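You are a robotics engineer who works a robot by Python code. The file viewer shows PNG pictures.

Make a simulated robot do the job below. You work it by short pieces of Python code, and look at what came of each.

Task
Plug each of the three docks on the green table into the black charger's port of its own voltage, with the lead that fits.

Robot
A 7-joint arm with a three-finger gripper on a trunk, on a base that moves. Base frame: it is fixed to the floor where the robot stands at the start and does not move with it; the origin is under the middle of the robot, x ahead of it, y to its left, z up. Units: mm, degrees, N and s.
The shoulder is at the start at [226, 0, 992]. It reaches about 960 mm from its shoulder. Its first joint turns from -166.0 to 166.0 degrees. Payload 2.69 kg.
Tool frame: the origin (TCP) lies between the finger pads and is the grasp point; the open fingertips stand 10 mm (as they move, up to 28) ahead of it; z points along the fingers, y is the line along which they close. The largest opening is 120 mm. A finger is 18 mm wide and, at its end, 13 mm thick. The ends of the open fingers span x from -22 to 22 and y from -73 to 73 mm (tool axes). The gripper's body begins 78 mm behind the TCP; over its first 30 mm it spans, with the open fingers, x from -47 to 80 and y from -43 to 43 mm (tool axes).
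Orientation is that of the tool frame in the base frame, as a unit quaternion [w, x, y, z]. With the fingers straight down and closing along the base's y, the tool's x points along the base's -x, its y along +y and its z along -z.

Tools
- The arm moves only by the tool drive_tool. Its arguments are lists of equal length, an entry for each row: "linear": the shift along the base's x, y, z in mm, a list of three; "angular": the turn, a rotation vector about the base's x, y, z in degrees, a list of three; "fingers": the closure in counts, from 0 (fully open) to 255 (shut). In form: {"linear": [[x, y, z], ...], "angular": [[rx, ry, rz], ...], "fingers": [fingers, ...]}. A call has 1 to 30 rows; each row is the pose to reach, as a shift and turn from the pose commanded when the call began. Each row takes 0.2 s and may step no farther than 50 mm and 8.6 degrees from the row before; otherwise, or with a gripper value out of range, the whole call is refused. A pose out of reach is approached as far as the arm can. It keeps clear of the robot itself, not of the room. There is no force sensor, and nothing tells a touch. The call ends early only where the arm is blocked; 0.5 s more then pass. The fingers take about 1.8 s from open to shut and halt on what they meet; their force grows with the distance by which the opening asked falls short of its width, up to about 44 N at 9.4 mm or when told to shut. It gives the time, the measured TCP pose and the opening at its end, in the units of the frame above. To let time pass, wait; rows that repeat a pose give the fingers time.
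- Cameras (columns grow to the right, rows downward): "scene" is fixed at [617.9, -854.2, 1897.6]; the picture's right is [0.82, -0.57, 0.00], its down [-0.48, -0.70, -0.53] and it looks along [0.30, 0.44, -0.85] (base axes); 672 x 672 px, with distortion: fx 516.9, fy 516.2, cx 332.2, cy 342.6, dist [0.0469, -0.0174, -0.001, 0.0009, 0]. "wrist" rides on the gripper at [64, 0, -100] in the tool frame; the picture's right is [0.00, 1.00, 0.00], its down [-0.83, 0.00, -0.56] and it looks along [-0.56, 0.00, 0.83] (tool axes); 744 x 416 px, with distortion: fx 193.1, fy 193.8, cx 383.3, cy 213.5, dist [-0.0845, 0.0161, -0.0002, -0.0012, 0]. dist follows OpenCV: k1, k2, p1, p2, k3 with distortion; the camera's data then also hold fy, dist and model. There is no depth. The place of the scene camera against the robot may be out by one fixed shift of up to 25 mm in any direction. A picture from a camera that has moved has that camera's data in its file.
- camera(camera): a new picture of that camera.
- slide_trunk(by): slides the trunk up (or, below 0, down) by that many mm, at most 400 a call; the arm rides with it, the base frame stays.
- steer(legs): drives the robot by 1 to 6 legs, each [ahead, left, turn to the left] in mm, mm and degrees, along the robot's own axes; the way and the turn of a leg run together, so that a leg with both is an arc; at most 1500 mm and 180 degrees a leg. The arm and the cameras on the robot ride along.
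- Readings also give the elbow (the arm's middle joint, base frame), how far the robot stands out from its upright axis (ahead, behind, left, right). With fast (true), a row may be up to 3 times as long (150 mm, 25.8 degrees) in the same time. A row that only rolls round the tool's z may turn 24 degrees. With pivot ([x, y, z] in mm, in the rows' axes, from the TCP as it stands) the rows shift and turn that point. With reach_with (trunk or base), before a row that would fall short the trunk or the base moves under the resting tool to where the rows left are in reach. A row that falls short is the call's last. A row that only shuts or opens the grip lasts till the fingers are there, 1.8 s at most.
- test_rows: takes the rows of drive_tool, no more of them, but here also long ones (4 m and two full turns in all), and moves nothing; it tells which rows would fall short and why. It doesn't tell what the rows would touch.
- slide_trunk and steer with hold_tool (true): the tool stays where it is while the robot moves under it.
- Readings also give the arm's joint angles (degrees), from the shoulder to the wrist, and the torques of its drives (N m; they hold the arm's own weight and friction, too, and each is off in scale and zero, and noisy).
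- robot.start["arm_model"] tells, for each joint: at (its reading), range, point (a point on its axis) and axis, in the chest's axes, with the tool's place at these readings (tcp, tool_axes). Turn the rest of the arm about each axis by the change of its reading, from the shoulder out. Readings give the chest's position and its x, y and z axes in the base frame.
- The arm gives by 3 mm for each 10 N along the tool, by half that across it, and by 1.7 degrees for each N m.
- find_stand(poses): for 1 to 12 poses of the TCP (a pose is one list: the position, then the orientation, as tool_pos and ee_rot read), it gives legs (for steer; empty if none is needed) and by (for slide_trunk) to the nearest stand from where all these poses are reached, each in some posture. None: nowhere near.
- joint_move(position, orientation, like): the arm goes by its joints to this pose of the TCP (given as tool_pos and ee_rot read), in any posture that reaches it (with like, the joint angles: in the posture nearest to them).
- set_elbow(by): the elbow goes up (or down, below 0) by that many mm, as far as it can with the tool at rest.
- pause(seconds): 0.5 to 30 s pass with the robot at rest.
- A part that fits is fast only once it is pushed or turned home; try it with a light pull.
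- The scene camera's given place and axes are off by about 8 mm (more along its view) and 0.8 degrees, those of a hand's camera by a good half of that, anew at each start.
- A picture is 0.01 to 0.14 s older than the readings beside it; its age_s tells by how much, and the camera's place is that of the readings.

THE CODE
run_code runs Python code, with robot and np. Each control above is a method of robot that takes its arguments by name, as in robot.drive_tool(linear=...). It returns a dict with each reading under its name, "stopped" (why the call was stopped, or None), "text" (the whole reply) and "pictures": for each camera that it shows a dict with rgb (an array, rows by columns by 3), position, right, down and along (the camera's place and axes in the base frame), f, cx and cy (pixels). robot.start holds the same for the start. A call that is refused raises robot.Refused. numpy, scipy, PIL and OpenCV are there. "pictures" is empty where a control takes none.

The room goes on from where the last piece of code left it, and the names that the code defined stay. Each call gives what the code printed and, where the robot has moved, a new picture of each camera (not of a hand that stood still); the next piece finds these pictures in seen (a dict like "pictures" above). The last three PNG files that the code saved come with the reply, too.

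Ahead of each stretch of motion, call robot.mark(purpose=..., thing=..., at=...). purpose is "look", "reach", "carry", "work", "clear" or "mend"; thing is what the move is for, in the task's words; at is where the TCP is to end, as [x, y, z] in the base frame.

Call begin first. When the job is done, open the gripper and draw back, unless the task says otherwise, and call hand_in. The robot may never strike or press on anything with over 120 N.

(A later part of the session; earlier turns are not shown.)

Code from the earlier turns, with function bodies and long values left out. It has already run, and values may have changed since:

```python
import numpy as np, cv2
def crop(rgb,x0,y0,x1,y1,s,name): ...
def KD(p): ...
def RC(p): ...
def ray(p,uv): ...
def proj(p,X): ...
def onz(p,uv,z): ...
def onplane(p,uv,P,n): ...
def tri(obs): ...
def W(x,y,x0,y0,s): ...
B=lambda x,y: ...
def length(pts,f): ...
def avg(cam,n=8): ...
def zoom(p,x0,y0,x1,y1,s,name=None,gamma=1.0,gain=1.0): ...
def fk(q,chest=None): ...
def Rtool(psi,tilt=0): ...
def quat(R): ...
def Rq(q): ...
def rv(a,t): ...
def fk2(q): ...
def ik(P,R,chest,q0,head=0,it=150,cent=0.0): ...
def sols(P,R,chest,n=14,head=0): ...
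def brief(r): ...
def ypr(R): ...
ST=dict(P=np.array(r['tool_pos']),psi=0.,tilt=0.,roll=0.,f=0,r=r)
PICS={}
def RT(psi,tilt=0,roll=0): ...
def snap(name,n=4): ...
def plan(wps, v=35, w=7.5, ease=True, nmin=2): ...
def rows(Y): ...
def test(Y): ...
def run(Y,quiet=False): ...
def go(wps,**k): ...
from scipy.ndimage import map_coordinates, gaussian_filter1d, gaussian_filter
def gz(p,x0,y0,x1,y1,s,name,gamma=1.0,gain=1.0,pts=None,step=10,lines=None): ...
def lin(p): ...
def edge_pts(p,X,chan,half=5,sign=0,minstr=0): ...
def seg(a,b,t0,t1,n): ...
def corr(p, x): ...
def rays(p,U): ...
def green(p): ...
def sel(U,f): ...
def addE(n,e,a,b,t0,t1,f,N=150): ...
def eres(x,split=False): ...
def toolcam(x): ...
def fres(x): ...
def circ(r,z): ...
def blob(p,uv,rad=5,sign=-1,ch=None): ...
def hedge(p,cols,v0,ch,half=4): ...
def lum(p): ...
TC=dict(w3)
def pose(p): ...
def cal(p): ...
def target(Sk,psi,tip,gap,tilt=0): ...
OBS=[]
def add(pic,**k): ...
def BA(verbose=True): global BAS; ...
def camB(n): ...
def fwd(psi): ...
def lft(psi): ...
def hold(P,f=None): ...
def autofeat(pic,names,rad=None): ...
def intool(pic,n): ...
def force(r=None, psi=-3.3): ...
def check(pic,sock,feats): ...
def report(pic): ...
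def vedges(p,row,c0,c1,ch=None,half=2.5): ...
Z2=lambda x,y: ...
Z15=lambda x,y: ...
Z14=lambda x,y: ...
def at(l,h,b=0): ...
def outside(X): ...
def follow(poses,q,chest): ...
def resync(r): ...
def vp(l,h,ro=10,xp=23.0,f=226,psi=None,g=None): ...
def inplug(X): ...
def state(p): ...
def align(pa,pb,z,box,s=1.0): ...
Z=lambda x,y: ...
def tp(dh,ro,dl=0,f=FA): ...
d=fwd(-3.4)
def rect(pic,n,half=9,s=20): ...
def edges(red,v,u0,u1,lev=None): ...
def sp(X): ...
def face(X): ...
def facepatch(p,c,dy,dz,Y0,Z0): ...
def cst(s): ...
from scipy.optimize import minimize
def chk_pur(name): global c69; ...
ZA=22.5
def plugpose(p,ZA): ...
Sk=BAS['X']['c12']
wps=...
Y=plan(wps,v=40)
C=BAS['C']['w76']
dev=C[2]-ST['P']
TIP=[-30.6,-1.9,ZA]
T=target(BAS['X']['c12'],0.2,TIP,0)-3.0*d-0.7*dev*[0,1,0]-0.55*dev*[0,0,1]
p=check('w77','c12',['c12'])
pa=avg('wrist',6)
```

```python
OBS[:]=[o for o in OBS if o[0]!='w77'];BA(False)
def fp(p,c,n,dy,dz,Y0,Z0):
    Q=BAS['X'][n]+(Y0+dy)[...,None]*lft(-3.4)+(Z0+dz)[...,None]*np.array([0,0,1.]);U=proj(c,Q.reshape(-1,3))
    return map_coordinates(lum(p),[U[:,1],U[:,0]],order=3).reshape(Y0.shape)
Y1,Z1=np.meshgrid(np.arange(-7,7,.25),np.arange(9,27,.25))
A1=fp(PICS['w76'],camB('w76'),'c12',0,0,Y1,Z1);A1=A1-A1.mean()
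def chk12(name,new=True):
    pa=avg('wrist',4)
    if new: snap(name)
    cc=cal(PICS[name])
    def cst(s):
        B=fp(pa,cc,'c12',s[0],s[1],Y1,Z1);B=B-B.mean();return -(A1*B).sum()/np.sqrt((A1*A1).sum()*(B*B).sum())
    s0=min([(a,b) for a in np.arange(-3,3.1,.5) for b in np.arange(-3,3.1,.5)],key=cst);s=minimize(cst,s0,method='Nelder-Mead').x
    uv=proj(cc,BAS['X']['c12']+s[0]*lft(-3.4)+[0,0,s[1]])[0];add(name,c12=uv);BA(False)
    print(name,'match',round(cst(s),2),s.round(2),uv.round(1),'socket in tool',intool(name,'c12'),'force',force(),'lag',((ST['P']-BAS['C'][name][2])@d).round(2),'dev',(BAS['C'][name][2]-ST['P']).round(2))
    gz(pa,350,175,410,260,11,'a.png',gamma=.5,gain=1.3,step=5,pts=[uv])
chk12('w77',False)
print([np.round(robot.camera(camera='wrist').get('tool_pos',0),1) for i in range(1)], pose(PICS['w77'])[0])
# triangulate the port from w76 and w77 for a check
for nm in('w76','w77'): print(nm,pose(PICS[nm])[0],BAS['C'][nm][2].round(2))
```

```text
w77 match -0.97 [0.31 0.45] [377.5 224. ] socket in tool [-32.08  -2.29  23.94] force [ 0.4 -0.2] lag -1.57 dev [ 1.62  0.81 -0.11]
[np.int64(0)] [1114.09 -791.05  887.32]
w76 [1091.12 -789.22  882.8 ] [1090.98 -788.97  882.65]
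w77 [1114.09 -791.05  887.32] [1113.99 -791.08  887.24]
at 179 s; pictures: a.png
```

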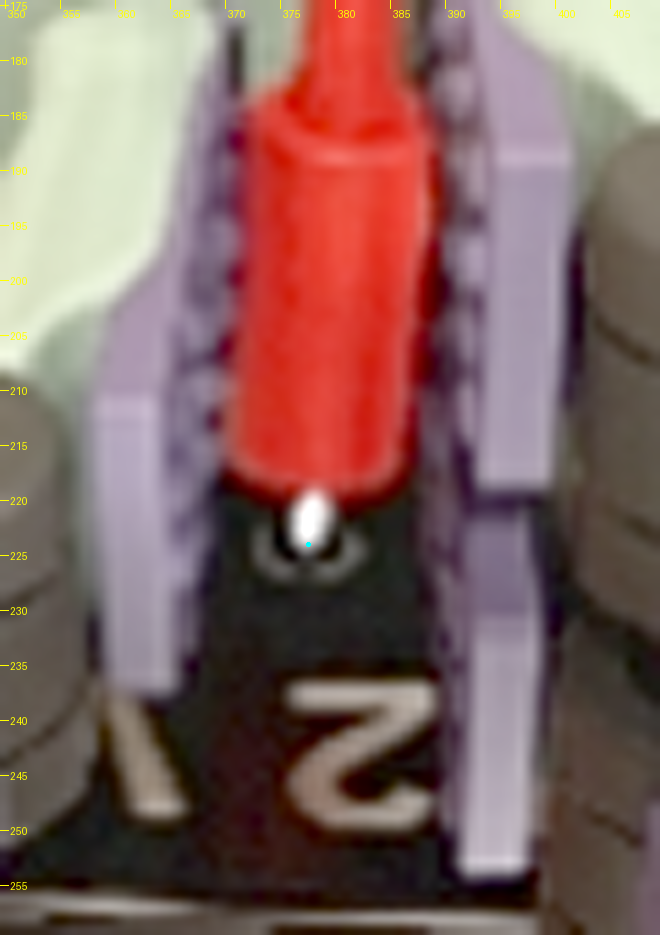

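```python
P1=ST['P']+[0,0,-1.45]-0.15*lft(-3.4)
robot.mark(purpose='work',thing="red lead's plug into the charger's 12 V port",at=(P1+15*d).tolist())
run([hold(P1),hold(P1+1.2*d),hold(P1+3.5*d),hold(P1+6*d)])
chk12('w78')
```

```text
t 179.9 pos [1118.5, -793.1, 885.8] ypr [ 0.11 -0.34  0.  ] open 12.3 stop None
  q [2.4, 102.2, 98.4, 47.6, -104.7, -92.4, -49.8] tau [-0.1, 24.74, -8.17, -1.78, 0.46, 0.94, 0.01] chest [410.0, -489.7, 1027.5]
  err [ 0.16 -0.71 -0.1 ]
w78 match -0.94 [-0.49  0.21] [379.7 221. ] socket in tool [-28.03  -0.47  22.52] force [ 3.8 -1.4] lag 0.1 dev [-0.13 -0.64 -0.19]
at 180 s; pictures: scene, wrist, a.png
```

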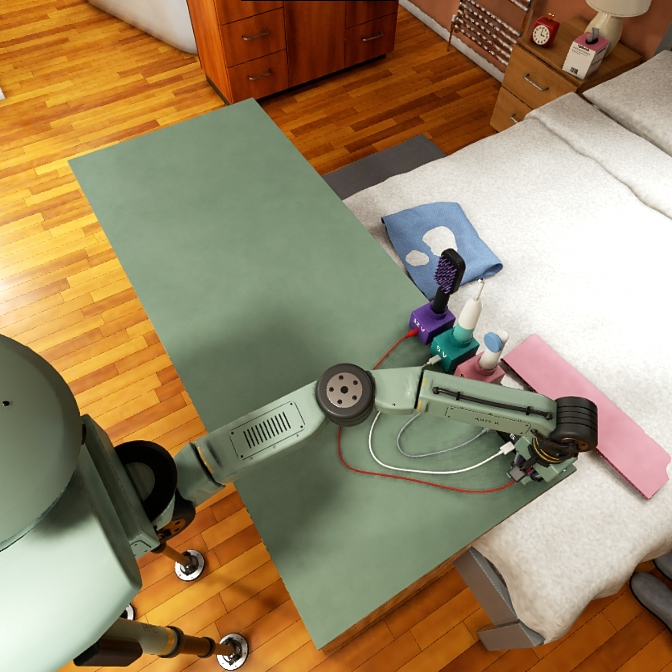

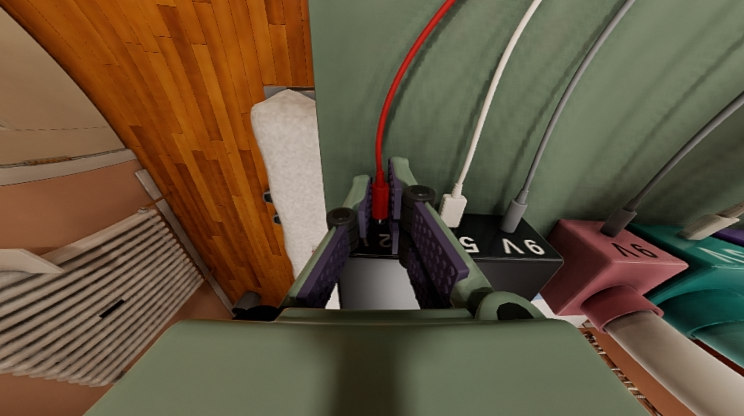

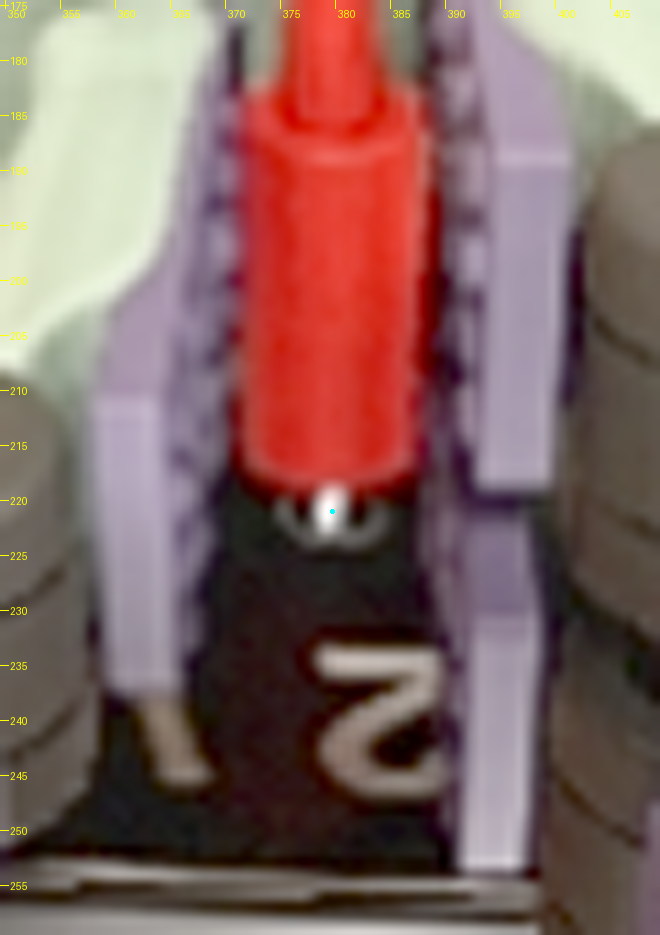

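```python
print(plugpose(PICS['w78'],ZA)[1:])
F=target(BAS['X']['c12'],-2.7,[-22.4,-0.5,ZA],0)+[0,0,.15]
print(F,ST['P'],(F-ST['P'])@d,(F-ST['P'])@lft(-3.4))
run([[*(F-4.2*d-.5*((F-ST['P'])@lft(-3.4))*lft(-3.4)),-1.3,0,0,240],[*(F-2.2*d),-2.7,0,0,240],[*(F+.6*d),-2.7,0,0,240],[*(F+3.2*d),-2.7,0,0,240],[*(F+5*d),-2.7,0,0,240]])
chk12('w79')
```

```text
(np.float64(-2.058341580603548), np.float64(-0.7784404759888841))
[1123.75 -791.87  885.68] [1118.34 -792.39  885.9 ] 5.363525403461736 0.8403384584214293
t 181.1 pos [1124.2, -792.4, 885.9] ypr [-2.86 -0.46  0.22] open 12.3 stop None
  q [3.9, 101.5, 98.2, 44.0, -104.0, -93.3, -44.8] tau [-0.74, 27.18, -7.8, -3.98, 1.9, 3.72, 0.13] chest [408.1, -489.3, 1027.6]
  err [-4.54 -0.23  0.22]
w79 match -0.95 [-0.14  0.09] [379.3 214.6] socket in tool [-21.77  -0.85  22.36] force [15.5 -4.7] lag 4.16 dev [-4.14  0.53 -0.2 ]
at 181 s; pictures: scene, wrist, a.png
```

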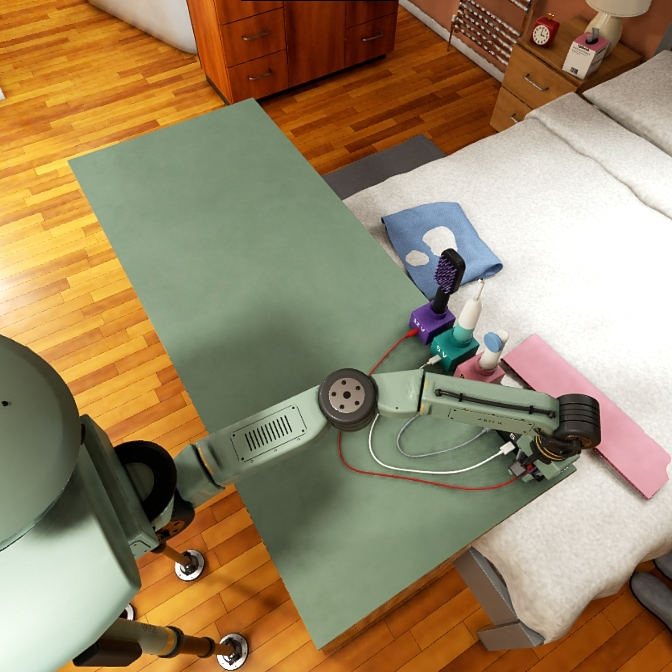

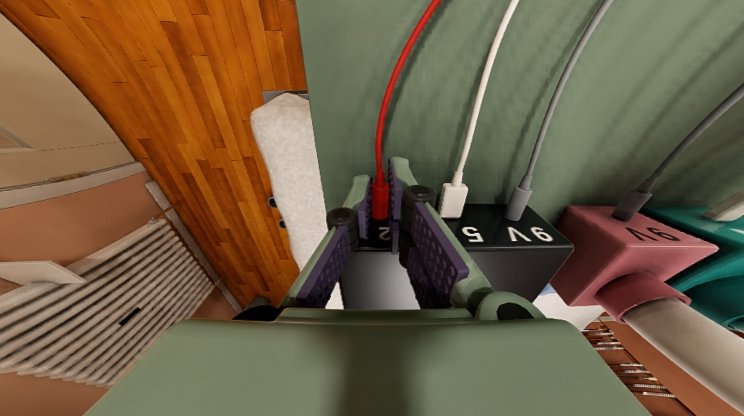

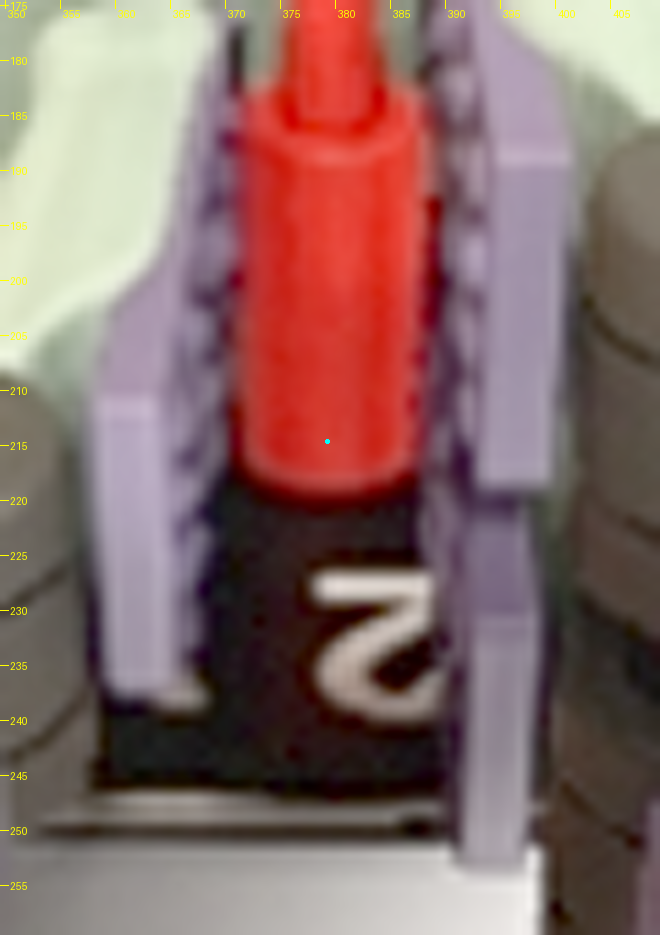

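```python
robot.mark(purpose='work',thing="light pull on the red lead's plug in the charger's 12 V port",at=(ST['P']-8.4*d).tolist())
go([hold(ST['P']-8.4*d)],v=4)
chk12('w80')
pa=avg('wrist',6)
gz(pa,420,160,660,260,4,'b.png',gamma=.7)
```

```text
t 181.9 pos [1124.0, -792.3, 885.5] ypr [-2.86  0.46  0.13] open 12.3 stop None
  q [2.5, 101.8, 97.8, 46.8, -103.5, -92.3, -46.3] tau [2.0, 22.35, -7.98, 0.56, -1.1, -1.15, -0.05] chest [409.6, -489.6, 1027.3]
  err [ 3.65 -0.63 -0.18]
w80 match -0.92 [-0.36  0.04] [379.3 214.5] socket in tool [-22.21  -0.84  23.19] force [-6.2  0.2] lag -3.53 dev [ 3.53 -0.02  0.23]
at 182 s; pictures: scene, wrist, a.png, b.png
```

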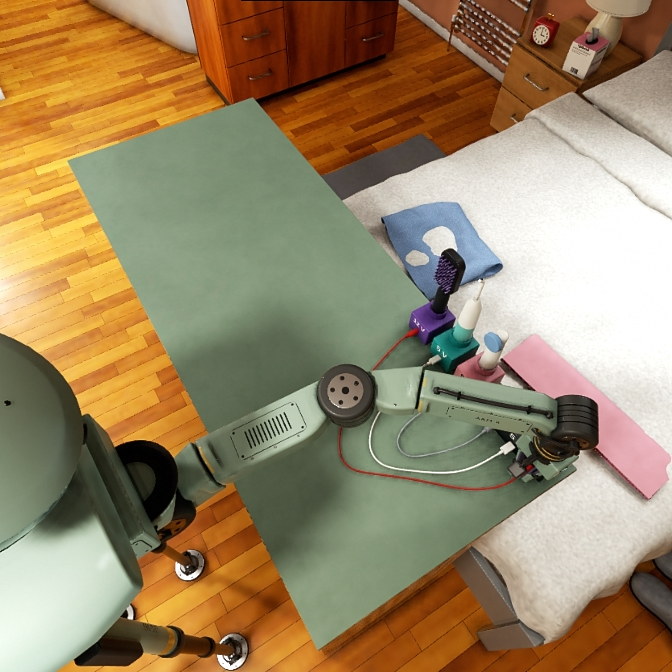

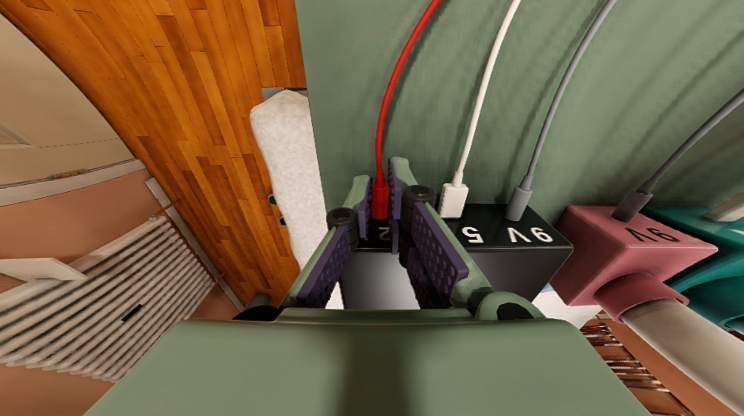

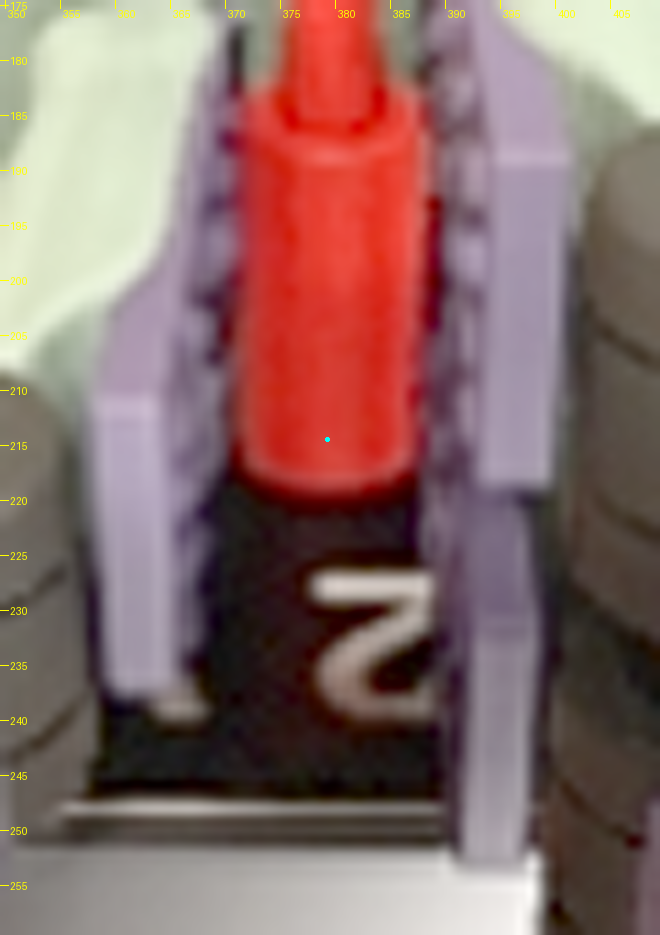

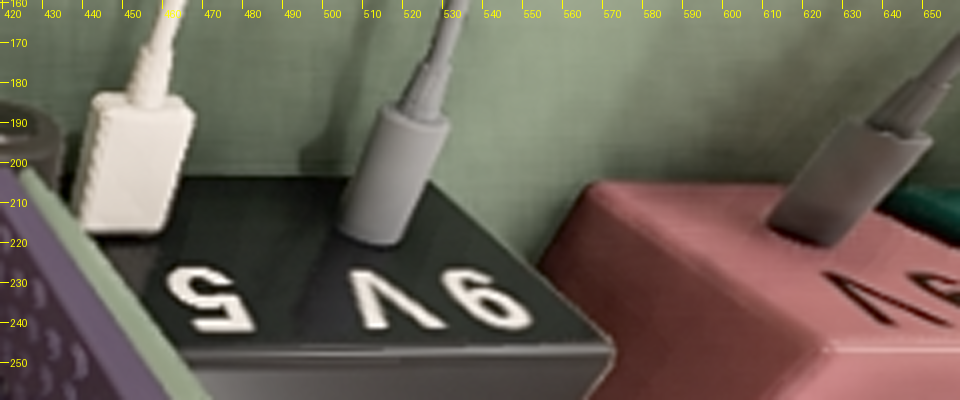

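```python
Pn=ST['P']+3.3*d
E=[950,-660,985]
robot.mark(purpose='clear',thing="red lead's plug in the charger's 12 V port",at=E)
run([hold(Pn,203)],quiet=True)
wps=[[*(Pn-10*d+[0,0,26]),-3,0,0,198],[1070,-770,955,-3,0,0,150],[*E,-3,0,0,0]]
Y=plan(wps,v=26);Y=np.vstack([(np.r_[ST['P'],ST['psi'],0,0,ST['f']]+Y[0])/2,Y])
run(Y)
p=snap('w81');pa=avg('wrist',6)
gz(pa,180,220,680,340,2,'a.png',gamma=.75,step=50)
sc=avg('scene',6)
gz(sc,380,290,590,500,4,'b.png',step=20)
```

```text
t 185.6 pos [950.9, -661.0, 985.0] ypr [-3.09 -0.    0.11] open 120.2 stop None
  q [-34.3, 112.3, 78.9, 101.4, -114.1, -95.9, -67.7] tau [0.61, 14.08, -9.8, -3.09, 0.0, -0.05, 0.0] chest [409.8, -490.2, 1026.6]
  err [ 0.9 -1.  -0. ]
at 186 s; pictures: scene, wrist, a.png, b.png
```

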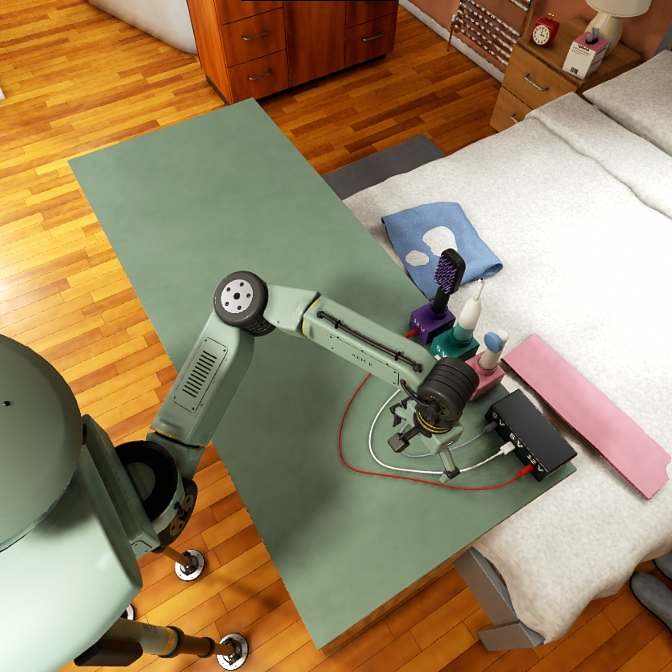

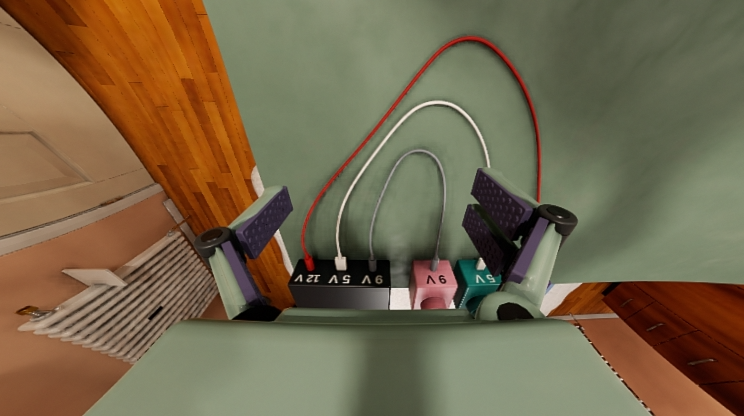

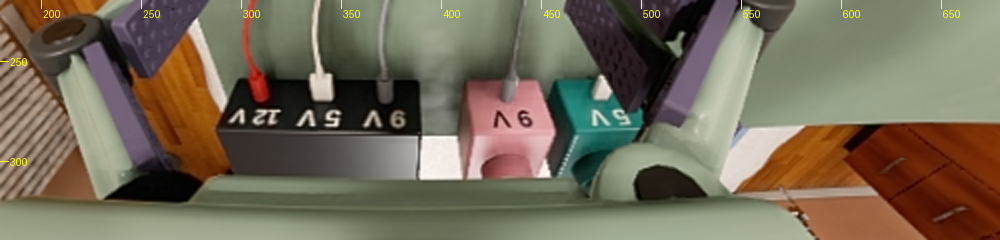

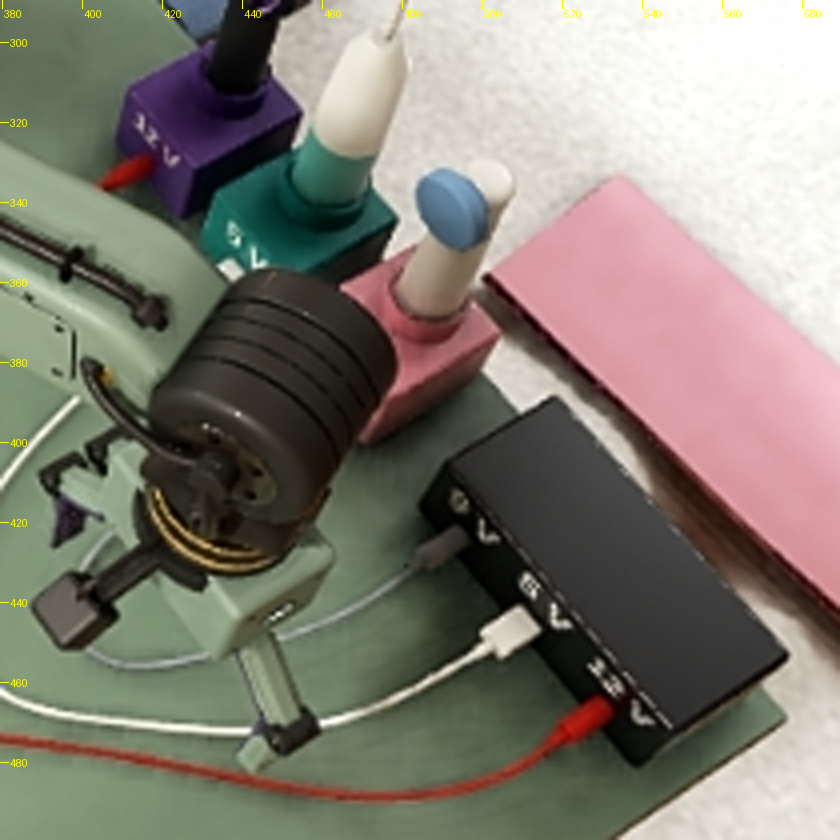

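Request:
hand_in()

```text
Handed in.
```

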